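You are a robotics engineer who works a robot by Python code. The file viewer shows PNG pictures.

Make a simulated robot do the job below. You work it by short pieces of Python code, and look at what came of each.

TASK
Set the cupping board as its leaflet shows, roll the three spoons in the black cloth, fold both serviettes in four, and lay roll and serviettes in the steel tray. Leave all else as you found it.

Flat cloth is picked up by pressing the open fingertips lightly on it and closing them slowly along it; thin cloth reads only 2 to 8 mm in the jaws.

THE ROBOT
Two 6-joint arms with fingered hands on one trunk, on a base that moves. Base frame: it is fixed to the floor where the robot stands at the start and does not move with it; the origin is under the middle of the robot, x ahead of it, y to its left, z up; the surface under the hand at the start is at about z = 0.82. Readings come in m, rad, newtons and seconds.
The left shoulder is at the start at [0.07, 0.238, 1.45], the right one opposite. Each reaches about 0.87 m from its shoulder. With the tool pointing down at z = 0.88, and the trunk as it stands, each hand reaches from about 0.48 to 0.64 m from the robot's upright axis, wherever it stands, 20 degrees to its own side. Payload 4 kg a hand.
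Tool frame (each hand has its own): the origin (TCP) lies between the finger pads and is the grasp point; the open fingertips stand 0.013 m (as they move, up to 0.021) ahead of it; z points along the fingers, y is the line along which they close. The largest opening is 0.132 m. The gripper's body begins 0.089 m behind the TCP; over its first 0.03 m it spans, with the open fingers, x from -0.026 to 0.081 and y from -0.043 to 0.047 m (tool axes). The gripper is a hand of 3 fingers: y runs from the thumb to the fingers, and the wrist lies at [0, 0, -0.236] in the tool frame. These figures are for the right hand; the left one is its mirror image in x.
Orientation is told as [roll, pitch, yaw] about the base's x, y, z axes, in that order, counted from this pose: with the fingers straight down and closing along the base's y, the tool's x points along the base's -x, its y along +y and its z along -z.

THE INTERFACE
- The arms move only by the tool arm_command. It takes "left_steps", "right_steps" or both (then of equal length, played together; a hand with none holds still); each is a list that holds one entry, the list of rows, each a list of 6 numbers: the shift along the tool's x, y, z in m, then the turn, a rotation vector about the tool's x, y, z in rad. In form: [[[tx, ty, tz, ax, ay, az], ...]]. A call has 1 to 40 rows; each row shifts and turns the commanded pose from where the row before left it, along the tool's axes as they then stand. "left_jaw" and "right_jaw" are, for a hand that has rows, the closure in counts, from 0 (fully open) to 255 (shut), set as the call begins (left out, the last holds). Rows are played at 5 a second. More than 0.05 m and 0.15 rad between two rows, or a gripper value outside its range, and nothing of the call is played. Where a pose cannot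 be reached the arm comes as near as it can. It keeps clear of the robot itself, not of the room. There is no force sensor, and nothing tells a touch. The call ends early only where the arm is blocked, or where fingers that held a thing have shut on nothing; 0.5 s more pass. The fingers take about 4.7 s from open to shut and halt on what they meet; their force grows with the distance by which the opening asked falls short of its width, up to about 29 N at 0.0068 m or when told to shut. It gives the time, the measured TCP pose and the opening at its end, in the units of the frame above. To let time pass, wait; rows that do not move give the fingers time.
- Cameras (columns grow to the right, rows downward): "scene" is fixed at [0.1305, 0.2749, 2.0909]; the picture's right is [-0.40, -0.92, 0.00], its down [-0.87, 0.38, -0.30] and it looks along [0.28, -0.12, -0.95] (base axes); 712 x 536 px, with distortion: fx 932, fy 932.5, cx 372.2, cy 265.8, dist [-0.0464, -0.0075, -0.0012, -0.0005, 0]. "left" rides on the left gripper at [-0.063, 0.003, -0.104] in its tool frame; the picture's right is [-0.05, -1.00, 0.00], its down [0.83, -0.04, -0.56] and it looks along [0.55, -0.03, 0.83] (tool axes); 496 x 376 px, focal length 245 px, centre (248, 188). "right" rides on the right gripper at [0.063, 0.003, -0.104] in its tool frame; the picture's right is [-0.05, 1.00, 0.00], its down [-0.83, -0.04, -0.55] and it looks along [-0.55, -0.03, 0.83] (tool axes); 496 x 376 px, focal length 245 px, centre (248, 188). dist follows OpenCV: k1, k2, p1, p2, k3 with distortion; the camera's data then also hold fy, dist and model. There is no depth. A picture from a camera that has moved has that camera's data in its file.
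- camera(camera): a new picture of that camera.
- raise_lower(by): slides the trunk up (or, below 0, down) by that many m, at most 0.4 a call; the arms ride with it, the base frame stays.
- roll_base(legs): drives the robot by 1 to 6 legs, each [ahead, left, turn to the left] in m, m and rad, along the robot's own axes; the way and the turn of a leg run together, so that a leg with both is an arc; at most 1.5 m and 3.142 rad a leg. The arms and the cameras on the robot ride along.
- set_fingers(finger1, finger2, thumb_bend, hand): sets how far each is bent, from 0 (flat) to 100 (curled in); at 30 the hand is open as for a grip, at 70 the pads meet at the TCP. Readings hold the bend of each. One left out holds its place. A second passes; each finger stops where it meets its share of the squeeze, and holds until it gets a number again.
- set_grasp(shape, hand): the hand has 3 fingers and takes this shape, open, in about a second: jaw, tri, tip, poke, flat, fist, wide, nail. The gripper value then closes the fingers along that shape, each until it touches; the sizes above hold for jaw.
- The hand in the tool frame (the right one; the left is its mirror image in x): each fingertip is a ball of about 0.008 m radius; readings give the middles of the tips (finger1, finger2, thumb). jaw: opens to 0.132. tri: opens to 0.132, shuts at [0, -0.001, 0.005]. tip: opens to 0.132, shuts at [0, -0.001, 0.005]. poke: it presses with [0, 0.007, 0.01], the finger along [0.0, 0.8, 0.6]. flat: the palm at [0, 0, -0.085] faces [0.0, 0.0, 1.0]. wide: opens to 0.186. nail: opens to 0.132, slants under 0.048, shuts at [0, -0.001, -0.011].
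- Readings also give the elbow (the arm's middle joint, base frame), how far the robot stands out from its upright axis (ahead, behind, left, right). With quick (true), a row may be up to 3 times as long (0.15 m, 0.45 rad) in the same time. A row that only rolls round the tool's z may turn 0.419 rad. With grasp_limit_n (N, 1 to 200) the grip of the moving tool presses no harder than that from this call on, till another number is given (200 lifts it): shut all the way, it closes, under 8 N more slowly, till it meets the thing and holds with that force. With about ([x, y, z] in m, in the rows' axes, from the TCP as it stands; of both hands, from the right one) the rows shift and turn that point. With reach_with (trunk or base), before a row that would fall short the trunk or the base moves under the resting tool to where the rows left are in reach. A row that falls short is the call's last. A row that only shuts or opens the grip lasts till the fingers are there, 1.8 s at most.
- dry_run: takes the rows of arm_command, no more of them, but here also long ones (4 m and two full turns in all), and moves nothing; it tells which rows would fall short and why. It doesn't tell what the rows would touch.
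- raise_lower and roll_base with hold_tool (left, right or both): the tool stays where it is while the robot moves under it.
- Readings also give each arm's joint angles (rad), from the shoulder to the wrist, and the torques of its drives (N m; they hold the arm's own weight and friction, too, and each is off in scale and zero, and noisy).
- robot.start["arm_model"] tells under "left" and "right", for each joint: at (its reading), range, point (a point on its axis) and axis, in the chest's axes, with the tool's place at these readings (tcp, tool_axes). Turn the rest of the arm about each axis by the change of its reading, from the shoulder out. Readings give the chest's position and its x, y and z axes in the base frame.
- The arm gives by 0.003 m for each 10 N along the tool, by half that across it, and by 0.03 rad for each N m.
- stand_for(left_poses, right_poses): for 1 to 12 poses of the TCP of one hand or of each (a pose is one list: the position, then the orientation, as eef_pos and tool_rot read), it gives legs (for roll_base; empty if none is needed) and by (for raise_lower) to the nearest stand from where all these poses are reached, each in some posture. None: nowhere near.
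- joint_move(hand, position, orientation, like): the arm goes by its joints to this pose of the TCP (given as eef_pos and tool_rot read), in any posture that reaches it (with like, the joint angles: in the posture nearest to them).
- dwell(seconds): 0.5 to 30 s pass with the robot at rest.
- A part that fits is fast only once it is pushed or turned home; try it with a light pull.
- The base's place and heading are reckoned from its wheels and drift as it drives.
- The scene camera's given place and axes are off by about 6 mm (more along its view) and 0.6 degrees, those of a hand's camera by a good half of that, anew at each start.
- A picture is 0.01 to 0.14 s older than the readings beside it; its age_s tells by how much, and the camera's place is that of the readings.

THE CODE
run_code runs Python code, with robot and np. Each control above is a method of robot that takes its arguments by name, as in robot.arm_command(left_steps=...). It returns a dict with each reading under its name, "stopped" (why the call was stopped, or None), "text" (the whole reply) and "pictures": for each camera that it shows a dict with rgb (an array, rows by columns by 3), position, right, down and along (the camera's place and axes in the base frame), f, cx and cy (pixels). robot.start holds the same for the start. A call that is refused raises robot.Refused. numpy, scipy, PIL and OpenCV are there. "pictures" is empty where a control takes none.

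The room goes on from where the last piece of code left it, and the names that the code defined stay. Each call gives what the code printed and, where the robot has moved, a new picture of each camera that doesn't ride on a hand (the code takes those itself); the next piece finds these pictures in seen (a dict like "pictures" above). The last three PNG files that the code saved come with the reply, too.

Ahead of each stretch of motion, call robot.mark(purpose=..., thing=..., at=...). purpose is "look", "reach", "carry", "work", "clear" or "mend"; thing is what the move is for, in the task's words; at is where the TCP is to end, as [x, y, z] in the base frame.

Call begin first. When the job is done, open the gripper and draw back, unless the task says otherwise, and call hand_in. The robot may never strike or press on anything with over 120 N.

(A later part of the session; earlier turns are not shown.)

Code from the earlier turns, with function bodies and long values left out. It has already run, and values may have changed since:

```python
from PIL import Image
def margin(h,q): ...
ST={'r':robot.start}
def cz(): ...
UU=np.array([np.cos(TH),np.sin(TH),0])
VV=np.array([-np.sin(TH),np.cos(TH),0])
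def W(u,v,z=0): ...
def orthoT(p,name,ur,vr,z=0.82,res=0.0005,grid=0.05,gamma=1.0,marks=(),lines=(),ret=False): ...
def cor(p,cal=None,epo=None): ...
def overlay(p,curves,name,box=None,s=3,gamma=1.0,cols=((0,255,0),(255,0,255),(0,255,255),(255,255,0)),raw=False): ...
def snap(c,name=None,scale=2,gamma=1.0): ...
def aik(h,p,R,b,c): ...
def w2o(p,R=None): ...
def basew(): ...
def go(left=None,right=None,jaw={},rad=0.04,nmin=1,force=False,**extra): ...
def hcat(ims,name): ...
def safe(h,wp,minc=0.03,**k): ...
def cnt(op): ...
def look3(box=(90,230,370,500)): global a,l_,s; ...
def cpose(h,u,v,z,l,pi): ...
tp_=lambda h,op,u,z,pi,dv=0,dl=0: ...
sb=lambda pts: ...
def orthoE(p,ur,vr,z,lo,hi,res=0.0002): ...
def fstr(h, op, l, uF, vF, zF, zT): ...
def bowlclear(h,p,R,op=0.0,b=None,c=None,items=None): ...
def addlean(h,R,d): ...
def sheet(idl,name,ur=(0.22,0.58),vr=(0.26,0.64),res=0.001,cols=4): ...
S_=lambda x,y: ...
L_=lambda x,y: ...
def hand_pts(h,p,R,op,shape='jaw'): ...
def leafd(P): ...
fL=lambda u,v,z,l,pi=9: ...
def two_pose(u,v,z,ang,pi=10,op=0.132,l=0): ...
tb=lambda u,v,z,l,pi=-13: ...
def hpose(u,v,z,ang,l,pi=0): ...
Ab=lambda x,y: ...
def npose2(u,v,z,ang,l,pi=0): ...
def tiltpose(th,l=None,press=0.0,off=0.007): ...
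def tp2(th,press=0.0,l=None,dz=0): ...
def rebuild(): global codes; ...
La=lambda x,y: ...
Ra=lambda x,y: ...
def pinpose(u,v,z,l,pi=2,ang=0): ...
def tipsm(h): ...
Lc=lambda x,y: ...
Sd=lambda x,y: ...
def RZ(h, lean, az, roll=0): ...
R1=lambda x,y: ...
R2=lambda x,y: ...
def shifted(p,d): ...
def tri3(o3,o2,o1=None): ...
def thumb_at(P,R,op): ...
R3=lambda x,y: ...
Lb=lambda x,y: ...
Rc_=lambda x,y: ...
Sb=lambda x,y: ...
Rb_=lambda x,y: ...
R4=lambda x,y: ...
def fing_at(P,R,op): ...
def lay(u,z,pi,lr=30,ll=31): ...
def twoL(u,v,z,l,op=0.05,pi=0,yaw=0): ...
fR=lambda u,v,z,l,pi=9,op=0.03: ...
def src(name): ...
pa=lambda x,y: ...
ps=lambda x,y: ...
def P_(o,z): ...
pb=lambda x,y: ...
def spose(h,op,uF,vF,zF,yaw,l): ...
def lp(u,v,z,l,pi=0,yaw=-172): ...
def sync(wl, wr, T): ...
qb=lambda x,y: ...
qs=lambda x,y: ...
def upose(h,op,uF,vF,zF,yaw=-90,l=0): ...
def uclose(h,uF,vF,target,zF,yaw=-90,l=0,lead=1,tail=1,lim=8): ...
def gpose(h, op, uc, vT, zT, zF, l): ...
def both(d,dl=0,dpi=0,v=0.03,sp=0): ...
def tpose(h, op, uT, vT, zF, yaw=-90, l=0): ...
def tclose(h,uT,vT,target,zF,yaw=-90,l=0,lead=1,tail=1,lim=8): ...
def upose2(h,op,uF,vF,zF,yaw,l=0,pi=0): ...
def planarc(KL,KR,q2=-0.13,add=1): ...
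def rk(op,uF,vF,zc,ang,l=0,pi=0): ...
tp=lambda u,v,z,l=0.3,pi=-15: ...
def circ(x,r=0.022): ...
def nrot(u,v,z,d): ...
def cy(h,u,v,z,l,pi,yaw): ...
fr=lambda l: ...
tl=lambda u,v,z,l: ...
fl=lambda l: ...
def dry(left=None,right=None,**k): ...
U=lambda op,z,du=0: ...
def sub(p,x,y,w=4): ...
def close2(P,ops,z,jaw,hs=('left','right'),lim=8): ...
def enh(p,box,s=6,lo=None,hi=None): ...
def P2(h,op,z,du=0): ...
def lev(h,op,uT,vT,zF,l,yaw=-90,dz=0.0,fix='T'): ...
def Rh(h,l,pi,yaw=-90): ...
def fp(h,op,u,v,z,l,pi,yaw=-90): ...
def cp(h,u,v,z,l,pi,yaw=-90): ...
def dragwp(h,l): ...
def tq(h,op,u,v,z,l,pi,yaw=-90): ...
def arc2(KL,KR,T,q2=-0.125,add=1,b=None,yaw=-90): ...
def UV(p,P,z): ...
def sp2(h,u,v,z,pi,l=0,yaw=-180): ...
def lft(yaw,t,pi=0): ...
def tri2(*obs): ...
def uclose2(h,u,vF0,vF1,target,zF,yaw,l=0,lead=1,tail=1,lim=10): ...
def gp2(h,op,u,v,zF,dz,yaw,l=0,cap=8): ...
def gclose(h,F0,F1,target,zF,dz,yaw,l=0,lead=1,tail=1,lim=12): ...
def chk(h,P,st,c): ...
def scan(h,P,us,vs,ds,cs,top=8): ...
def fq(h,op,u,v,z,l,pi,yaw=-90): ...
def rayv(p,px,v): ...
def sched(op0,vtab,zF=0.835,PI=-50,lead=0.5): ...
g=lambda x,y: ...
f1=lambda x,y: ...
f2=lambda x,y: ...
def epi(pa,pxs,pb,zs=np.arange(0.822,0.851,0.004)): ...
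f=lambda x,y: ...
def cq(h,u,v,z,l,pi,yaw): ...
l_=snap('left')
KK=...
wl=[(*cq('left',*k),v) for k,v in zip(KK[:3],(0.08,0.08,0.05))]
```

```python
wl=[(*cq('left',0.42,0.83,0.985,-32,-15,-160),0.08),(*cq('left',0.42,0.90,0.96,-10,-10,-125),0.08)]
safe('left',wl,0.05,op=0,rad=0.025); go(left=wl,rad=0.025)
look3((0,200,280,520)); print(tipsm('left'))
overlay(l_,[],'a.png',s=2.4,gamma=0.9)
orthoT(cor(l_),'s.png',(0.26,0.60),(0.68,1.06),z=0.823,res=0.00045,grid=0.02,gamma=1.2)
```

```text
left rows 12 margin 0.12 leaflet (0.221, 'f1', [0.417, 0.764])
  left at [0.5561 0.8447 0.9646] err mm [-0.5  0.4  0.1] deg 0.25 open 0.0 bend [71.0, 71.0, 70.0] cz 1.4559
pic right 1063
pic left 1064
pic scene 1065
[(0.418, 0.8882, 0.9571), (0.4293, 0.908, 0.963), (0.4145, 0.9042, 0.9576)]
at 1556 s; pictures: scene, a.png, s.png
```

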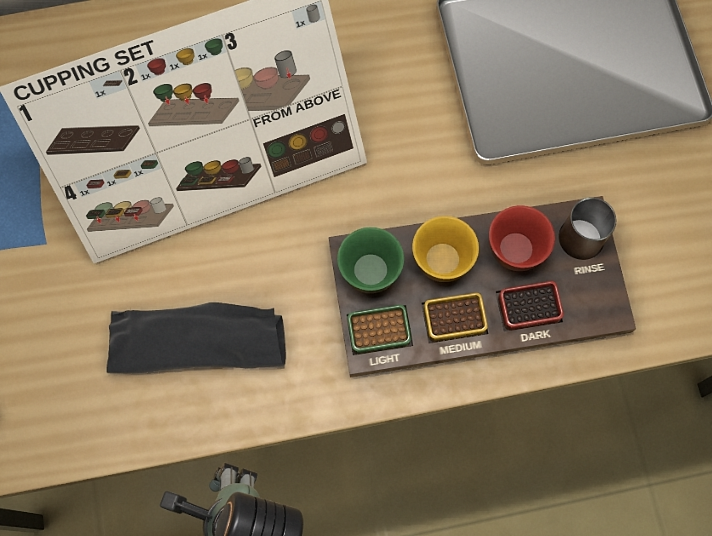

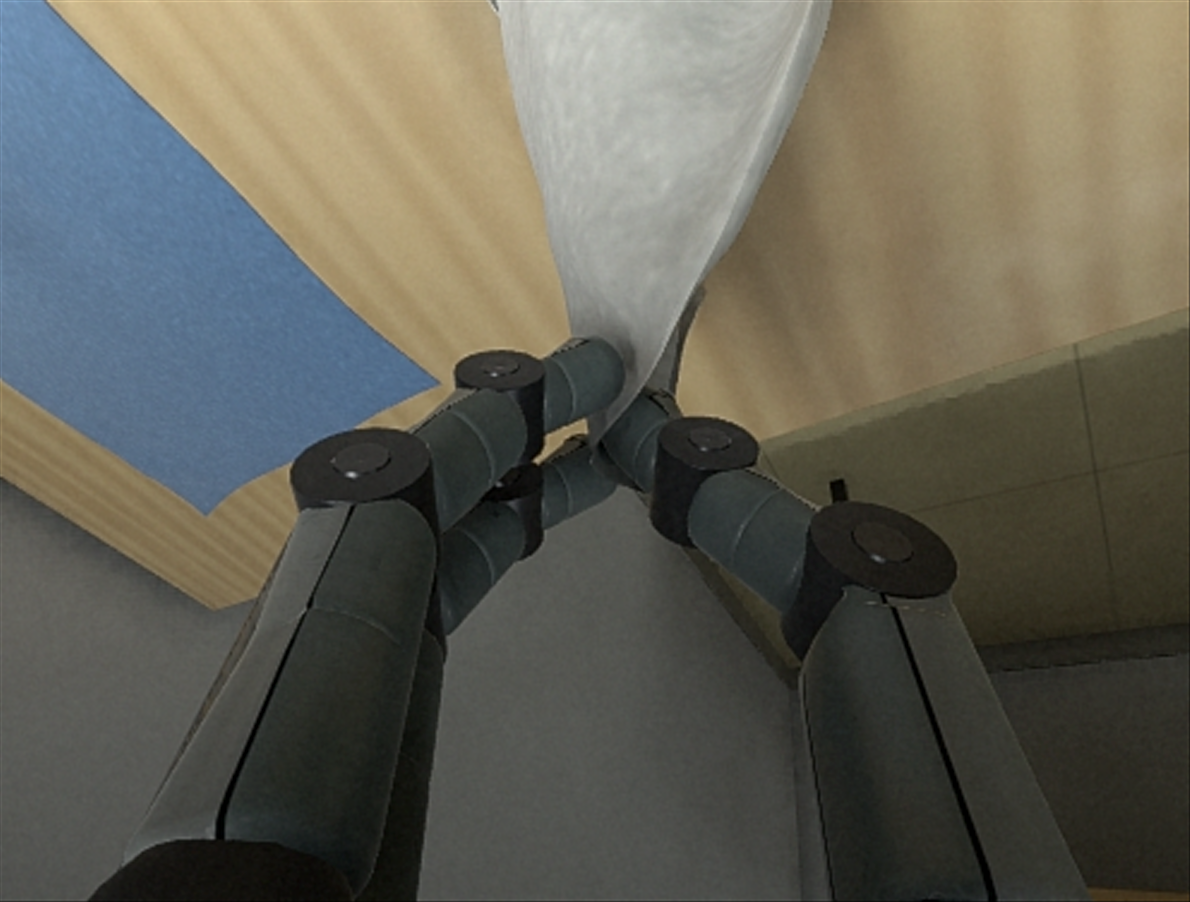

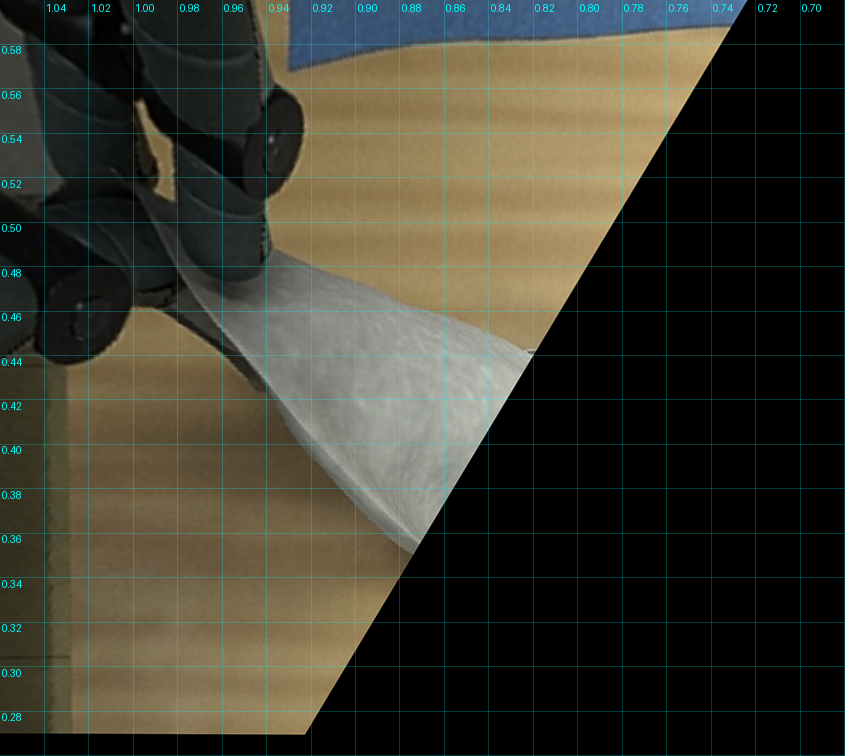

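```python
wl=[(*cq('left',0.425,0.95,0.948,0,-8,-108),0.08),(*cq('left',0.43,0.985,0.94,12,-8,-98),0.06)]
safe('left',wl,0.05,op=0,rad=0.025); go(left=wl,rad=0.025)
l1=l_; look3((0,200,280,520)); print(tipsm('left'))
overlay(l_,[],'a.png',s=2.4,gamma=0.9)
orthoT(cor(l_),'s.png',(0.26,0.60),(0.68,1.06),z=0.823,res=0.00045,grid=0.02,gamma=1.2)
```

```text
left rows 8 margin 0.46 leaflet (0.278, 'f1', [0.42, 0.906])
  left at [0.5787 0.9283 0.945 ] err mm [-0.7  0.2  0.5] deg 0.22 open 0.0 bend [71.0, 71.0, 70.0] cz 1.4559
pic right 1066
pic left 1067
pic scene 1068
[(0.4327, 0.973, 0.9416), (0.4353, 0.9962, 0.9387), (0.4229, 0.9857, 0.9383)]
at 1559 s; pictures: scene, a.png, s.png
```

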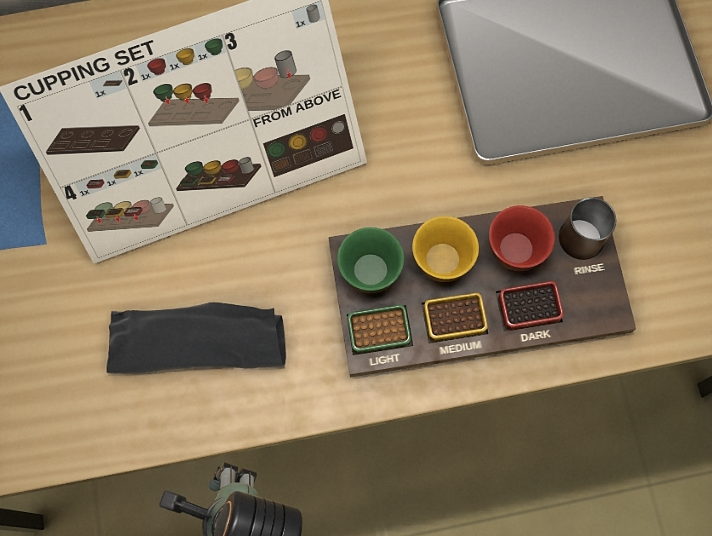

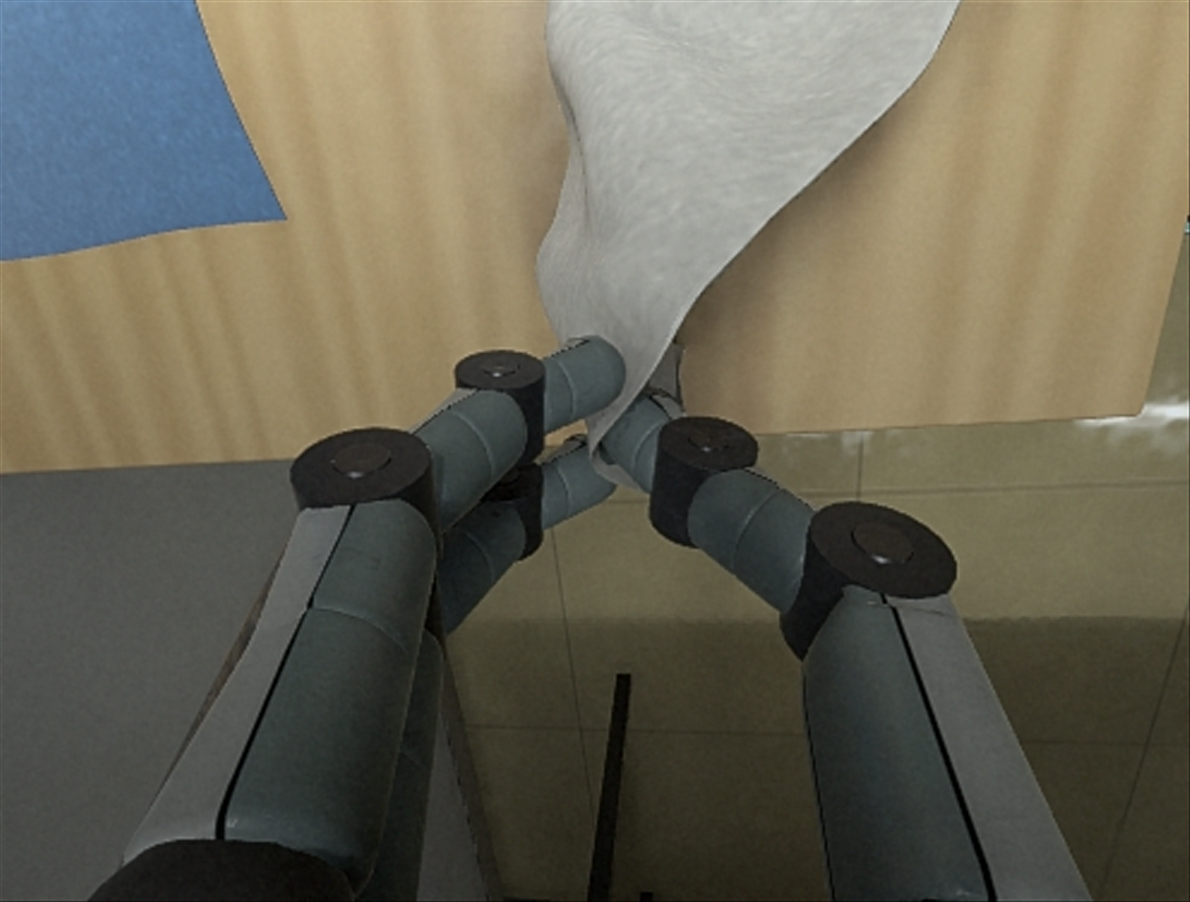

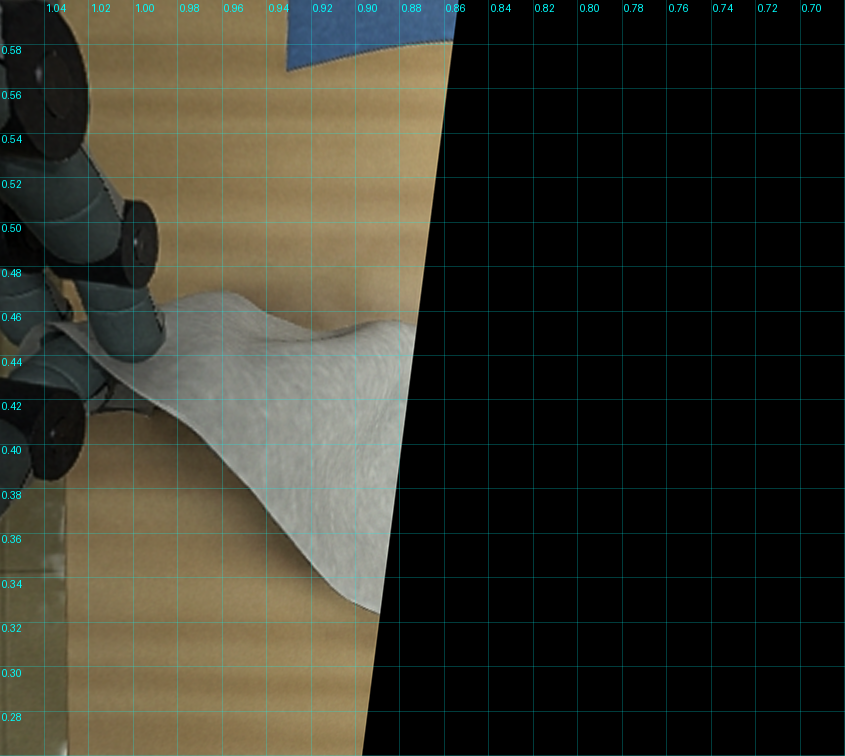

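```python
wl=[(*cq('left',0.385,0.992,0.92,10,-22,-97),0.05),(*cq('left',0.335,0.997,0.885,10,-36,-97),0.05),(*cq('left',0.295,1.0,0.855,10,-45,-97),0.04)]
safe('left',wl,0.05,op=0,rad=0.025); go(left=wl,rad=0.025)
l1=l_; look3((0,200,280,520)); print(tipsm('left'))
overlay(l_,[],'a.png',s=2.4,gamma=0.9)
orthoT(cor(l_),'s.png',(0.22,0.56),(0.68,1.06),z=0.823,res=0.00045,grid=0.02,gamma=1.2)
```

```text
left rows 18 margin 0.20 leaflet (0.376, 'f1', [0.423, 0.987])
  left at [0.4445 0.9638 0.8583] err mm [-0.9  1.   0.1] deg 0.09 open 0.0 bend [71.0, 71.0, 70.0] cz 1.4559
pic right 1069
pic left 1070
pic scene 1071
[(0.2962, 0.989, 0.8587), (0.2997, 1.0122, 0.8565), (0.2902, 1.0011, 0.8495)]
at 1563 s; pictures: scene, a.png, s.png
```

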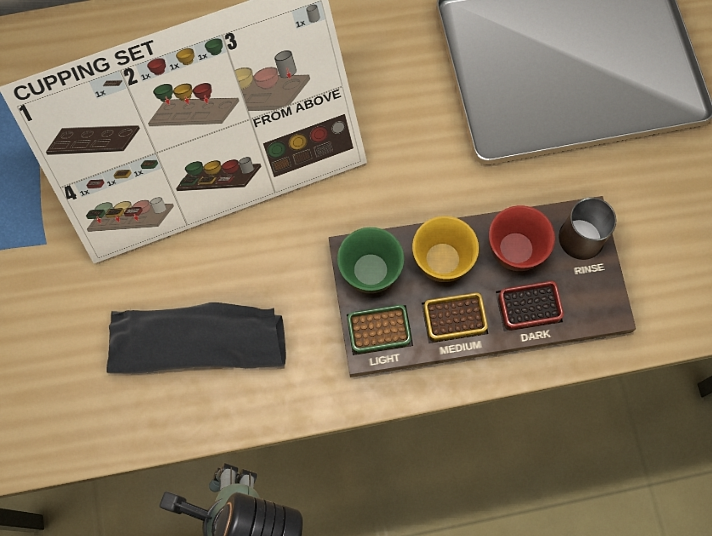

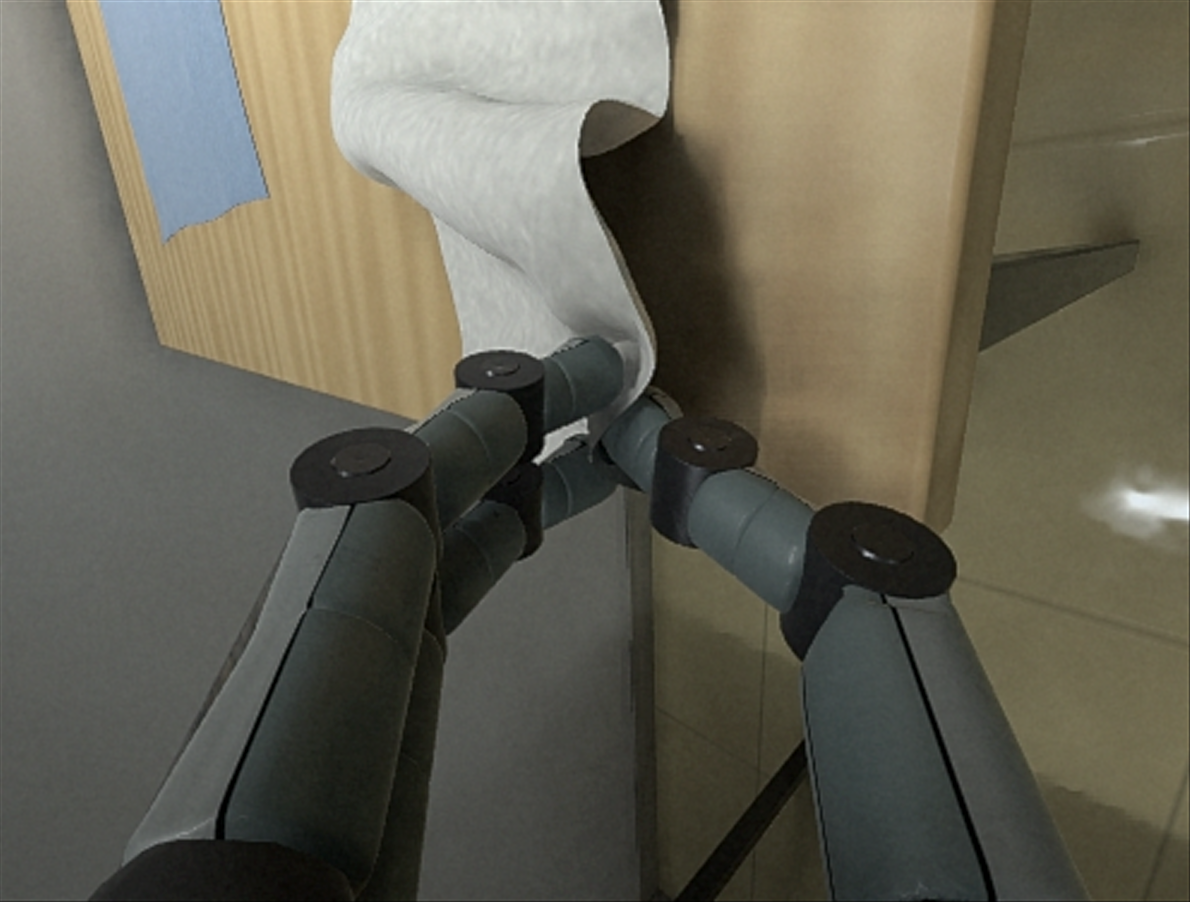

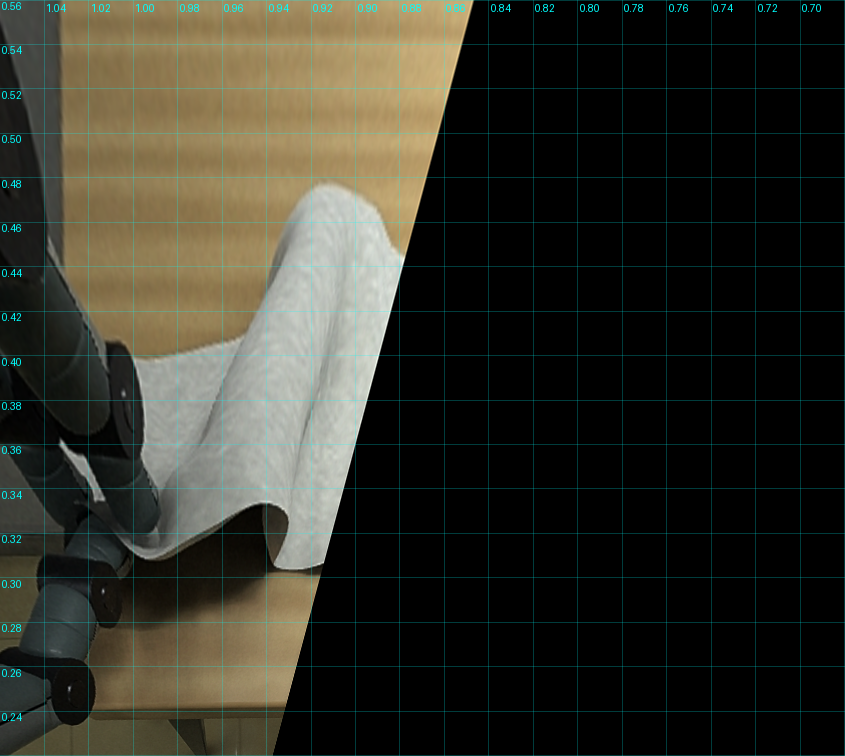

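```python
wl=[(*cq('left',0.297,1.025,0.848,18,-42,-99),0.04),(*cq('left',0.30,1.052,0.843,26,-38,-102),0.04)]
print([hand_pts('left',w[0],w[1],0.0)[:,2].min().round(4) for w in wl])
safe('left',wl,0.05,op=0,rad=0.025); go(left=wl,rad=0.025)
l1=l_; look3((0,200,280,520)); print(tipsm('left'))
overlay(l_,[],'a.png',s=2.4,gamma=0.9)
orthoT(cor(l_),'s.png',(0.22,0.56),(0.72,1.10),z=0.823,res=0.00045,grid=0.02,gamma=1.2)
```

```text
[np.float64(0.8424), np.float64(0.8378)]
left rows 8 margin -0.20 leaflet (0.448, 'f1', [0.292, 1.006])
Traceback (most recent call last):
  File "code689", line 3, in <module>
    safe('left',wl,0.05,op=0,rad=0.025); go(left=wl,rad=0.025)
    ~~~~^^^^^^^^^^^^^^^^^^^^^^^^^^^^^^^
  File "code90", line 21, in safe
    print(h,'rows',len(seq),'margin %.2f'%mg,'leaflet',min(cl)); assert min(cl)[0]>=minc and mg>0
                                                                        ^^^^^^^^^^^^^^^^^^^^^^^^^
AssertionError
at 1563 s; pictures: none, as the robot has not moved
```

```python
for k in [(0.30,1.052,0.843,26,-38,-102),(0.30,1.052,0.843,15,-38,-102),(0.30,1.052,0.843,10,-40,-102),(0.31,1.052,0.843,20,-25,-105),(0.31,1.052,0.843,20,-30,-115)]:
    q=aik('left',*cq('left',*k),basew(),cz()); print(k,None if q is None else (q.round(2).tolist(),margin('left',q).round(2).tolist()))
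print(ST['r']['left_joint angles'])
```

```text
(0.3, 1.052, 0.843, 26, -38, -102) ([-0.9, 0.76, 0.0, 1.42, 2.78, -0.42, -1.81], [0.25, 0.94, 1.09, 0.08, 1.59, 1.19])
(0.3, 1.052, 0.843, 15, -38, -102) ([-0.97, 0.73, 0.0, 1.59, -3.13, -0.11, -2.2], [0.19, 0.91, 0.92, -0.27, 1.9, 0.8])
(0.3, 1.052, 0.843, 10, -40, -102) ([-0.97, 0.68, 0.0, 1.63, -1.85, -0.08, 2.74], [0.18, 0.86, 0.88, 1.01, 1.93, 0.26])
(0.31, 1.052, 0.843, 20, -25, -105) ([-0.91, 0.89, 0.0, 1.57, 1.9, -0.3, -0.77], [0.24, 1.07, 0.95, 0.97, 1.71, 2.23])
(0.31, 1.052, 0.843, 20, -30, -115) ([-0.88, 0.88, 0.0, 1.48, 2.21, -0.4, -1.27], [0.27, 1.05, 1.03, 0.66, 1.6, 1.73])
[-0.944, 0.483, 0.0, 1.751, -1.159, -0.171, 1.892]
at 1563 s; pictures: none, as the robot has not moved
```

```python
KK=[(0.298,1.022,0.85,4,-37,-98),(0.303,1.052,0.843,2,-30,-100)]
for k in KK:
    q=aik('left',*cq('left',*k),basew(),cz()); print(k,q.round(2).tolist())
wl=[(*cq('left',*k),0.04) for k in KK]
safe('left',wl,0.05,op=0,rad=0.025); go(left=wl,rad=0.025)
l1=l_; look3((0,200,280,520)); print(tipsm('left'))
overlay(l_,[],'a.png',s=2.4,gamma=0.9)
orthoT(cor(l_),'s.png',(0.22,0.56),(0.72,1.10),z=0.823,res=0.00045,grid=0.02,gamma=1.2)
```

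```text
(0.298, 1.022, 0.85, 4, -37, -98) [-0.95, 0.57, 0.0, 1.81, -0.39, -0.33, 1.23]
(0.303, 1.052, 0.843, 2, -30, -100) [-0.95, 0.71, 0.0, 1.79, -0.05, -0.38, 1.02]
left rows 8 margin 0.20 leaflet (0.447, 'f1', [0.293, 1.006])
  left at [0.4611 1.013  0.8471] err mm [-0.4  0.6  0.1] deg 0.32 open 0.0 bend [71.0, 71.0, 70.0] cz 1.4559
pic right 1072
pic left 1073
pic scene 1074
[(0.3057, 1.0405, 0.8443), (0.3083, 1.0638, 0.8449), (0.2975, 1.0534, 0.8386)]
at 1565 s; pictures: scene, a.png, s.png
```

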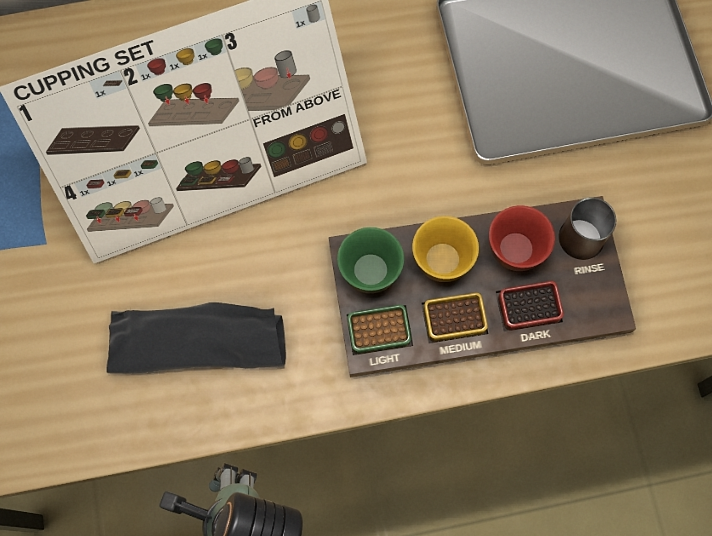

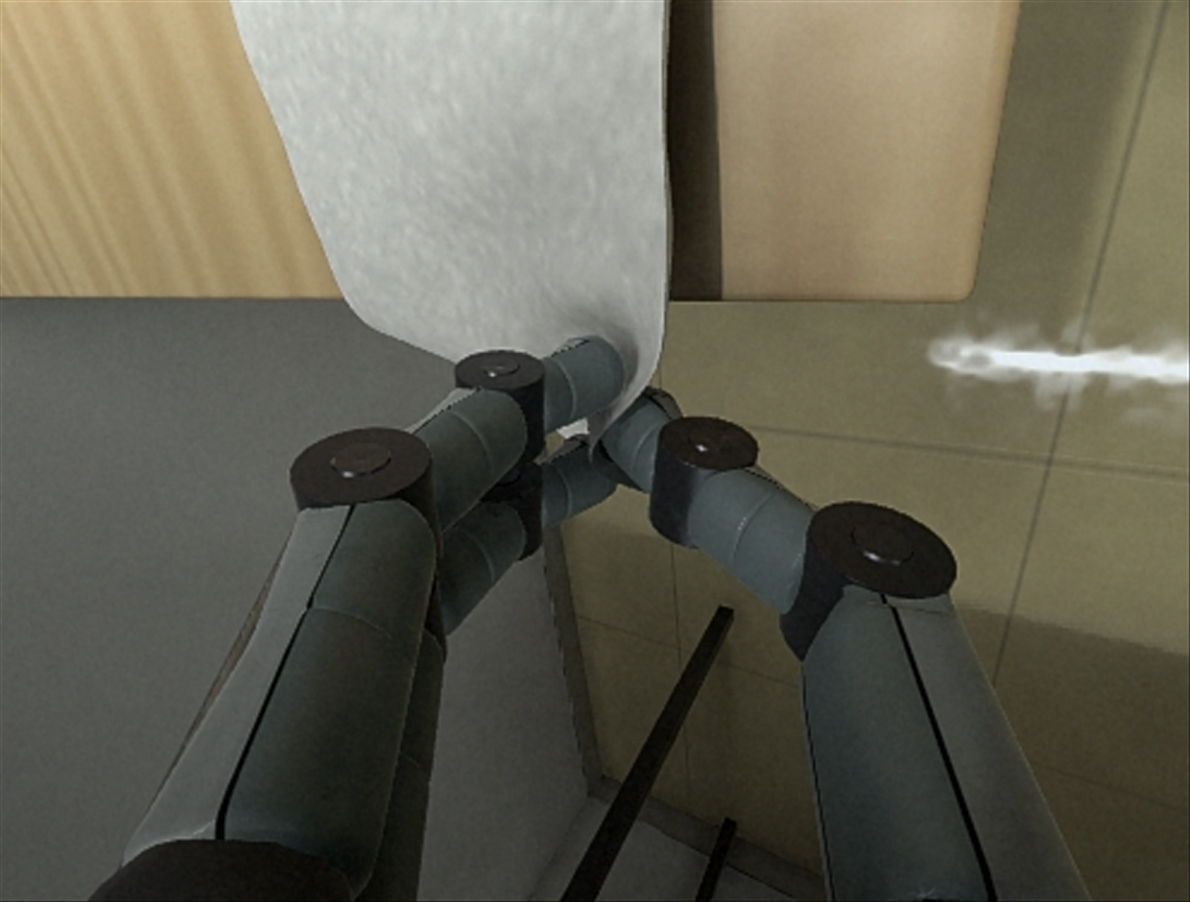

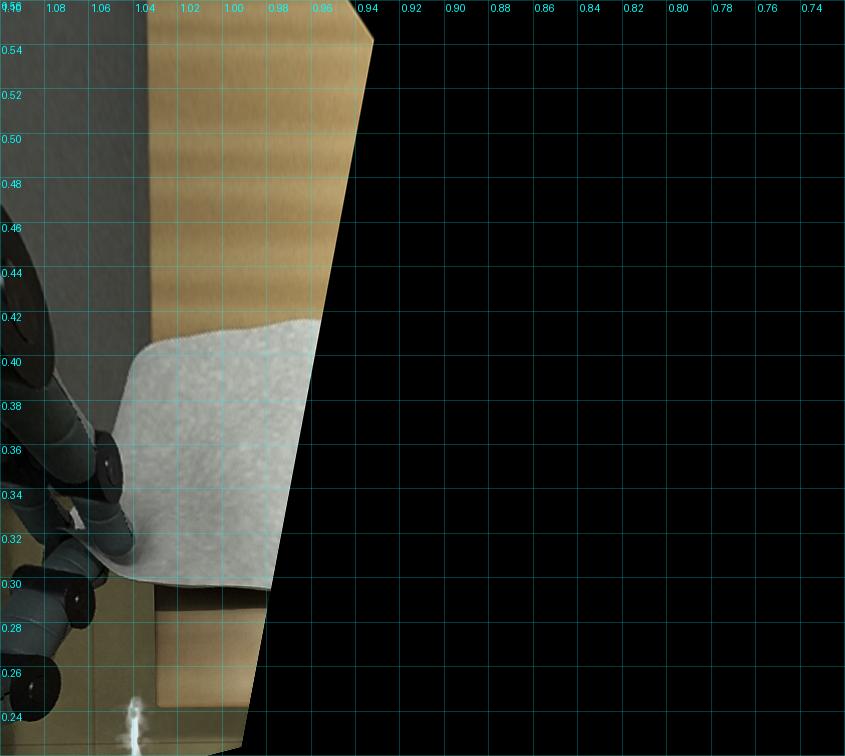

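```python
def f2q(h,op,u,v,z,l,pi,yaw): return fq(h,op,u,v,z,l,pi,yaw)
op=0.06
P=[fq('left',op,0.355,1.085,0.776,0,48,0),fq('left',op,0.355,1.045,0.776,0,48,0),cq('left',0.355,1.045,0.83,0,48,0),cq('left',0.355,0.96,0.93,0,15,0),cq('left',0.355,0.86,0.85,0,-5,0)]
for l in (0,4,8):
    P=[fq('left',op,0.355,1.085,0.776,l,48,0),fq('left',op,0.355,1.045,0.776,l,48,0),cq('left',0.355,1.045,0.83,l,48,0),cq('left',0.355,0.96,0.93,0,15,0),cq('left',0.355,0.86,0.85,0,-5,0)]
    print(l,[None if aik('left',*p,basew(),cz()) is None else aik('left',*p,basew(),cz()).round(2).tolist() for p in P])
R=P[0][1]; print('   y',np.round([R[:,1]@UU,R[:,1]@VV,R[2,1]],2),'z',np.round([R[:,2]@UU,R[:,2]@VV,R[2,2]],2))
```

```text
0 [None, [-0.14, 0.66, 0.0, 0.62, 1.91, -1.24, 0.77], [-0.25, 0.74, 0.0, 0.73, 2.0, -1.25, 0.81], [-0.62, 1.05, 0.0, 1.91, 1.11, -0.96, 2.28], [-0.17, 0.15, 0.0, 1.67, 0.08, -1.55, 2.08]]
4 [[-0.09, 0.68, 0.0, 0.41, 1.99, -1.3, 0.61], [-0.23, 0.67, 0.0, 0.72, 2.0, -1.16, 0.77], [-0.33, 0.75, 0.0, 0.81, 2.09, -1.16, 0.8], [-0.62, 1.05, 0.0, 1.91, 1.11, -0.96, 2.28], [-0.17, 0.15, 0.0, 1.67, 0.08, -1.55, 2.08]]
8 [[-0.2, 0.69, 0.0, 0.55, 2.11, -1.2, 0.62], [-0.3, 0.67, 0.0, 0.79, 2.09, -1.07, 0.75], [-0.4, 0.75, 0.0, 0.88, 2.18, -1.07, 0.77], [-0.62, 1.05, 0.0, 1.91, 1.11, -0.96, 2.28], [-0.17, 0.15, 0.0, 1.67, 0.08, -1.55, 2.08]]
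   y [-0.    0.67 -0.74] z [ 0.14 -0.74 -0.66]
at 1565 s; pictures: none, as the robot has not moved
```

```python
robot.mark(purpose='reach',thing='white serviette (left end)',at=[float(x) for x in w2o(W(0.355,1.045,0.83))])
go(left=[(*cq('left',0.296,1.054,0.844,2,-30,-100),0.01)],jaw={'left':cnt(0.026)},nmin=5)
wl=[(*cq('left',0.285,1.075,0.852,0,-22,-95),0.05),(*cq('left',0.31,1.085,0.885,0,5,-55),0.1),(*cq('left',0.352,1.075,0.875,4,36,0),0.1)]
safe('left',wl,0.05,op=0.06,rad=0.015); go(left=wl,rad=0.015,jaw={'left':cnt(0.06)})
l1=l_; l_=snap('left'); print(tipsm('left'))
overlay(l_,[],'a.png',s=2.4,gamma=0.9)
orthoT(cor(l_),'s.png',(0.22,0.56),(0.72,1.10),z=0.823,res=0.00045,grid=0.02,gamma=1.2)
```

```text
left at [0.4549 1.0156 0.8483] err mm [0.  0.3 0.3] deg 0.26 open 0.0275 bend [62.0, 62.0, 62.0] cz 1.4559
left rows 20 margin 0.15 leaflet (0.472, 'cam', [0.308, 1.083])
  left at [0.5153 1.0298 0.8787] err mm [-0.2 -0.2 -0. ] deg 0.16 open 0.0596 bend [52.0, 52.0, 52.0] cz 1.4559
pic left 1075
[(0.3639, 1.1061, 0.8529), (0.3397, 1.1046, 0.8518), (0.3519, 1.0434, 0.8987)]
at 1572 s; pictures: scene, a.png, s.png
```

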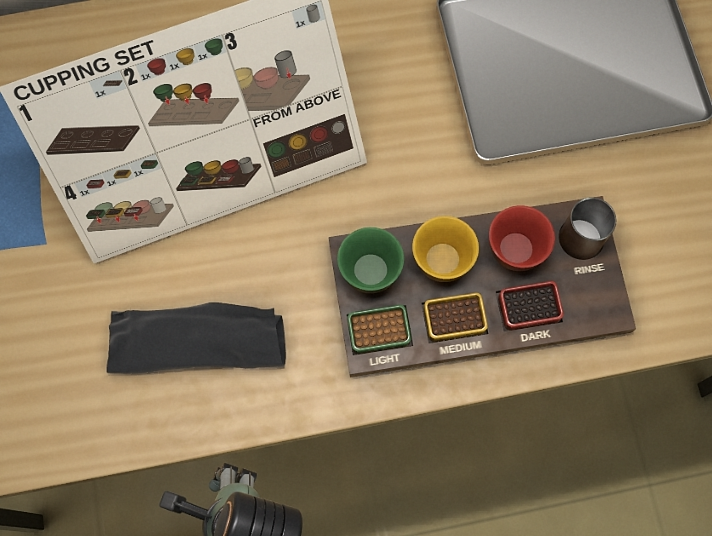

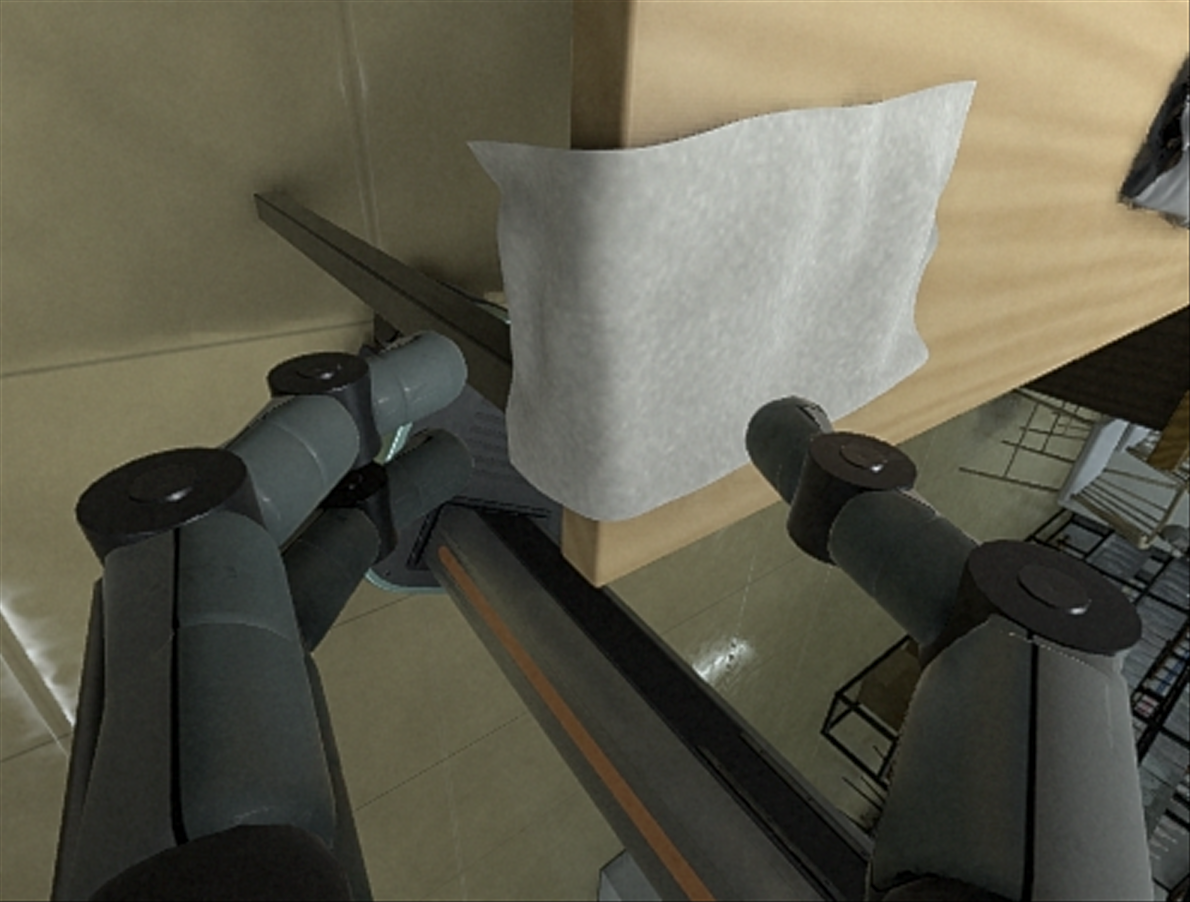

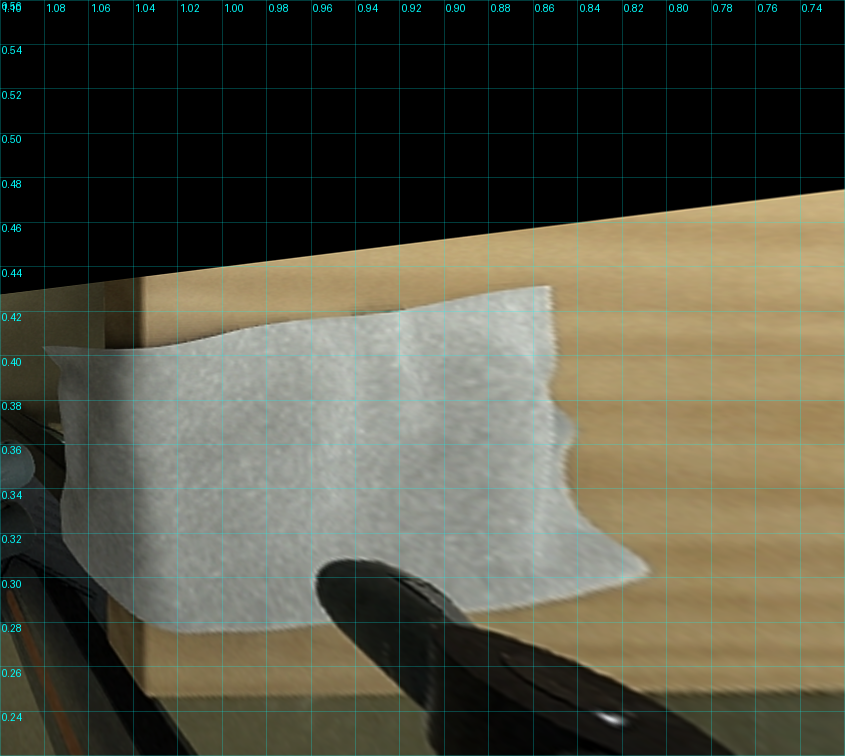

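```python
robot.mark(purpose='mend',thing='white serviette',at=[float(x) for x in w2o(fq('left',0.06,0.35,0.915,0.829,0,12,0)[0])])
op=0.06
wl=[(*fq('left',op,0.352,1.03,0.872,2,26,0),0.12),(*fq('left',op,0.352,0.945,0.848,0,14,0),0.08)]
safe('left',wl,0.05,op=0.06,rad=0.03); go(left=wl,rad=0.03)
l1=l_; l_=snap('left'); print(tipsm('left'))
overlay(l_,[],'a.png',s=2.4,gamma=0.9)
orthoT(cor(l_),'s.png',(0.22,0.56),(0.72,1.10),z=0.823,res=0.00045,grid=0.02,gamma=1.2)
```

```text
left rows 10 margin 0.40 leaflet (0.318, 'f2', [0.352, 0.909])
  left at [0.4917 0.8638 0.8615] err mm [-0.1  0.5 -0.5] deg 0.28 open 0.0596 bend [52.0, 52.0, 52.0] cz 1.4559
pic left 1076
[(0.3642, 0.9458, 0.8476), (0.3399, 0.9454, 0.8475), (0.3517, 0.8706, 0.8672)]
at 1575 s; pictures: scene, a.png, s.png
```

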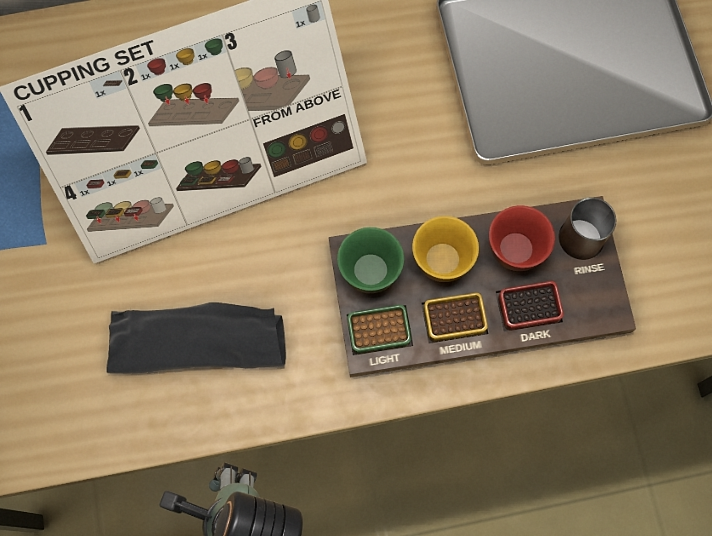

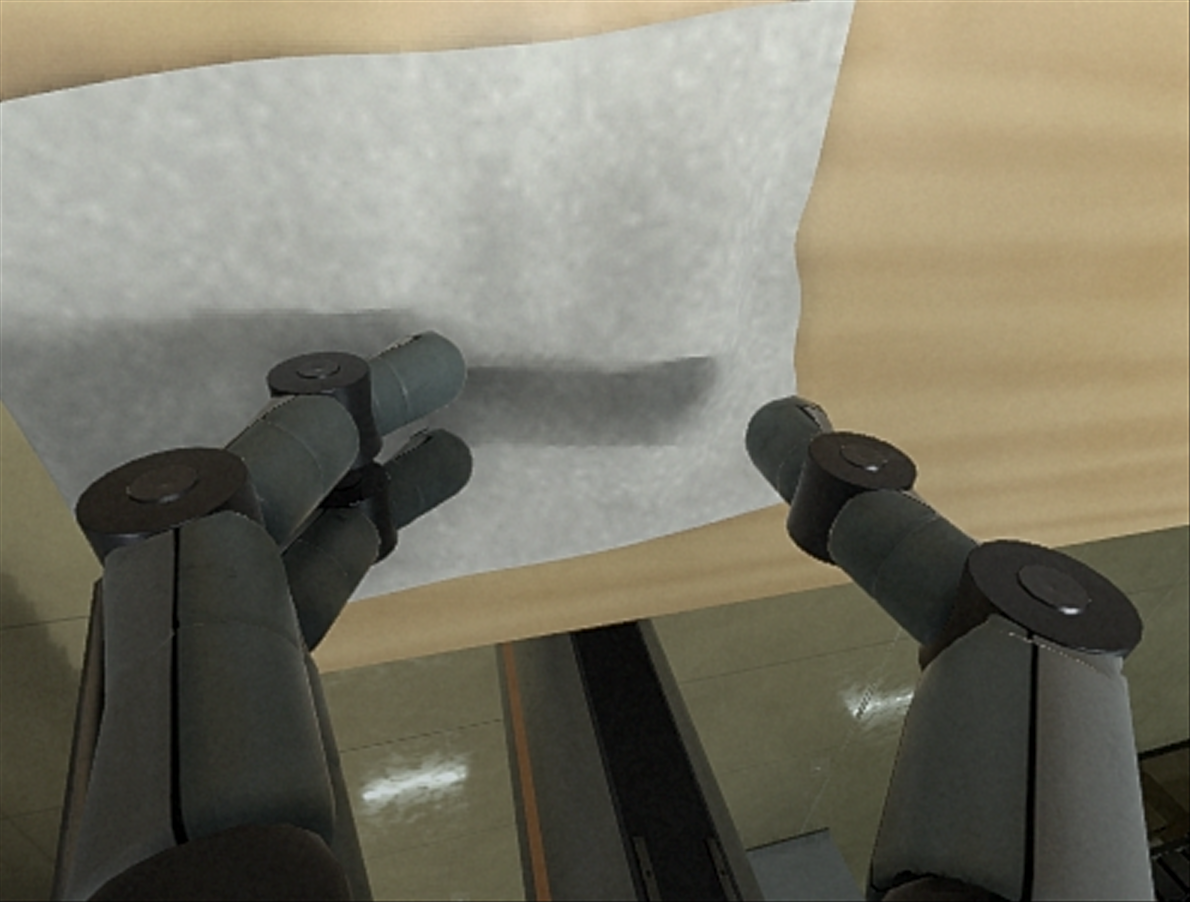

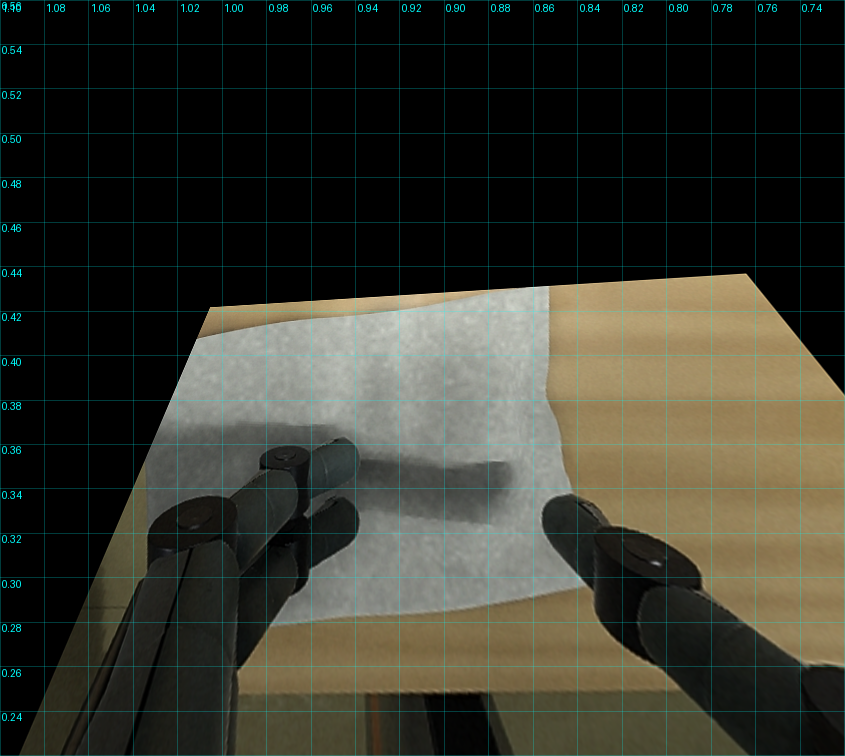

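```python
go(left=[(*fq('left',op,0.350,0.94,0.835,0,12,4),0.04),(*fq('left',op,0.350,0.94,0.8288,0,12,4),0.018)],rad=0.003)
go(left=[(*fq('left',op,0.352,0.909,0.8288,0,12,-4),0.03)])
l1=snap('left'); print(tipsm('left'))
robot.mark(purpose='reach',thing='white serviette (left end)',at=[float(x) for x in w2o(W(0.355,1.045,0.83))])
wl=[(*fq('left',op,0.352,0.915,0.845,0,14,-3),0.05),(*fq('left',op,0.352,1.04,0.868,3,30,0),0.14),(*fq('left',op,0.352,1.095,0.835,5,44,0),0.1)]
safe('left',wl,0.05,op=0.06,rad=0.02); go(left=wl,rad=0.02)
l_=snap('left'); print(tipsm('left'))
overlay(l_,[],'a.png',s=2.4,gamma=0.9)
hcat([orthoT(cor(k),None,(0.24,0.48),(0.78,1.10),z=0.823,res=0.00045,grid=0.02,gamma=1.2) for k in (l_,l1)],'s.png')
```

```text
left at [0.4905 0.8584 0.8428] err mm [-1.   0.5  1.2] deg 0.31 open 0.0594 bend [52.0, 52.0, 52.0] cz 1.456
  left at [0.4832 0.8289 0.8432] err mm [-0.9  1.3  1.6] deg 0.40 open 0.0601 bend [52.0, 52.0, 52.0] cz 1.4559
pic left 1077
[(0.363, 0.9102, 0.831), (0.339, 0.9106, 0.8308), (0.3459, 0.8348, 0.8474)]
left rows 11 margin 0.43 leaflet (0.292, 'f2', [0.35, 0.876])
  left at [0.5134 1.0246 0.865 ] err mm [-1.1  1.1  0. ] deg 0.21 open 0.0601 bend [52.0, 52.0, 52.0] cz 1.4559
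pic left 1078
[(0.3629, 1.0975, 0.8357), (0.3392, 1.095, 0.8346), (0.3506, 1.0411, 0.8896)]
at 1580 s; pictures: scene, a.png, s.png
```

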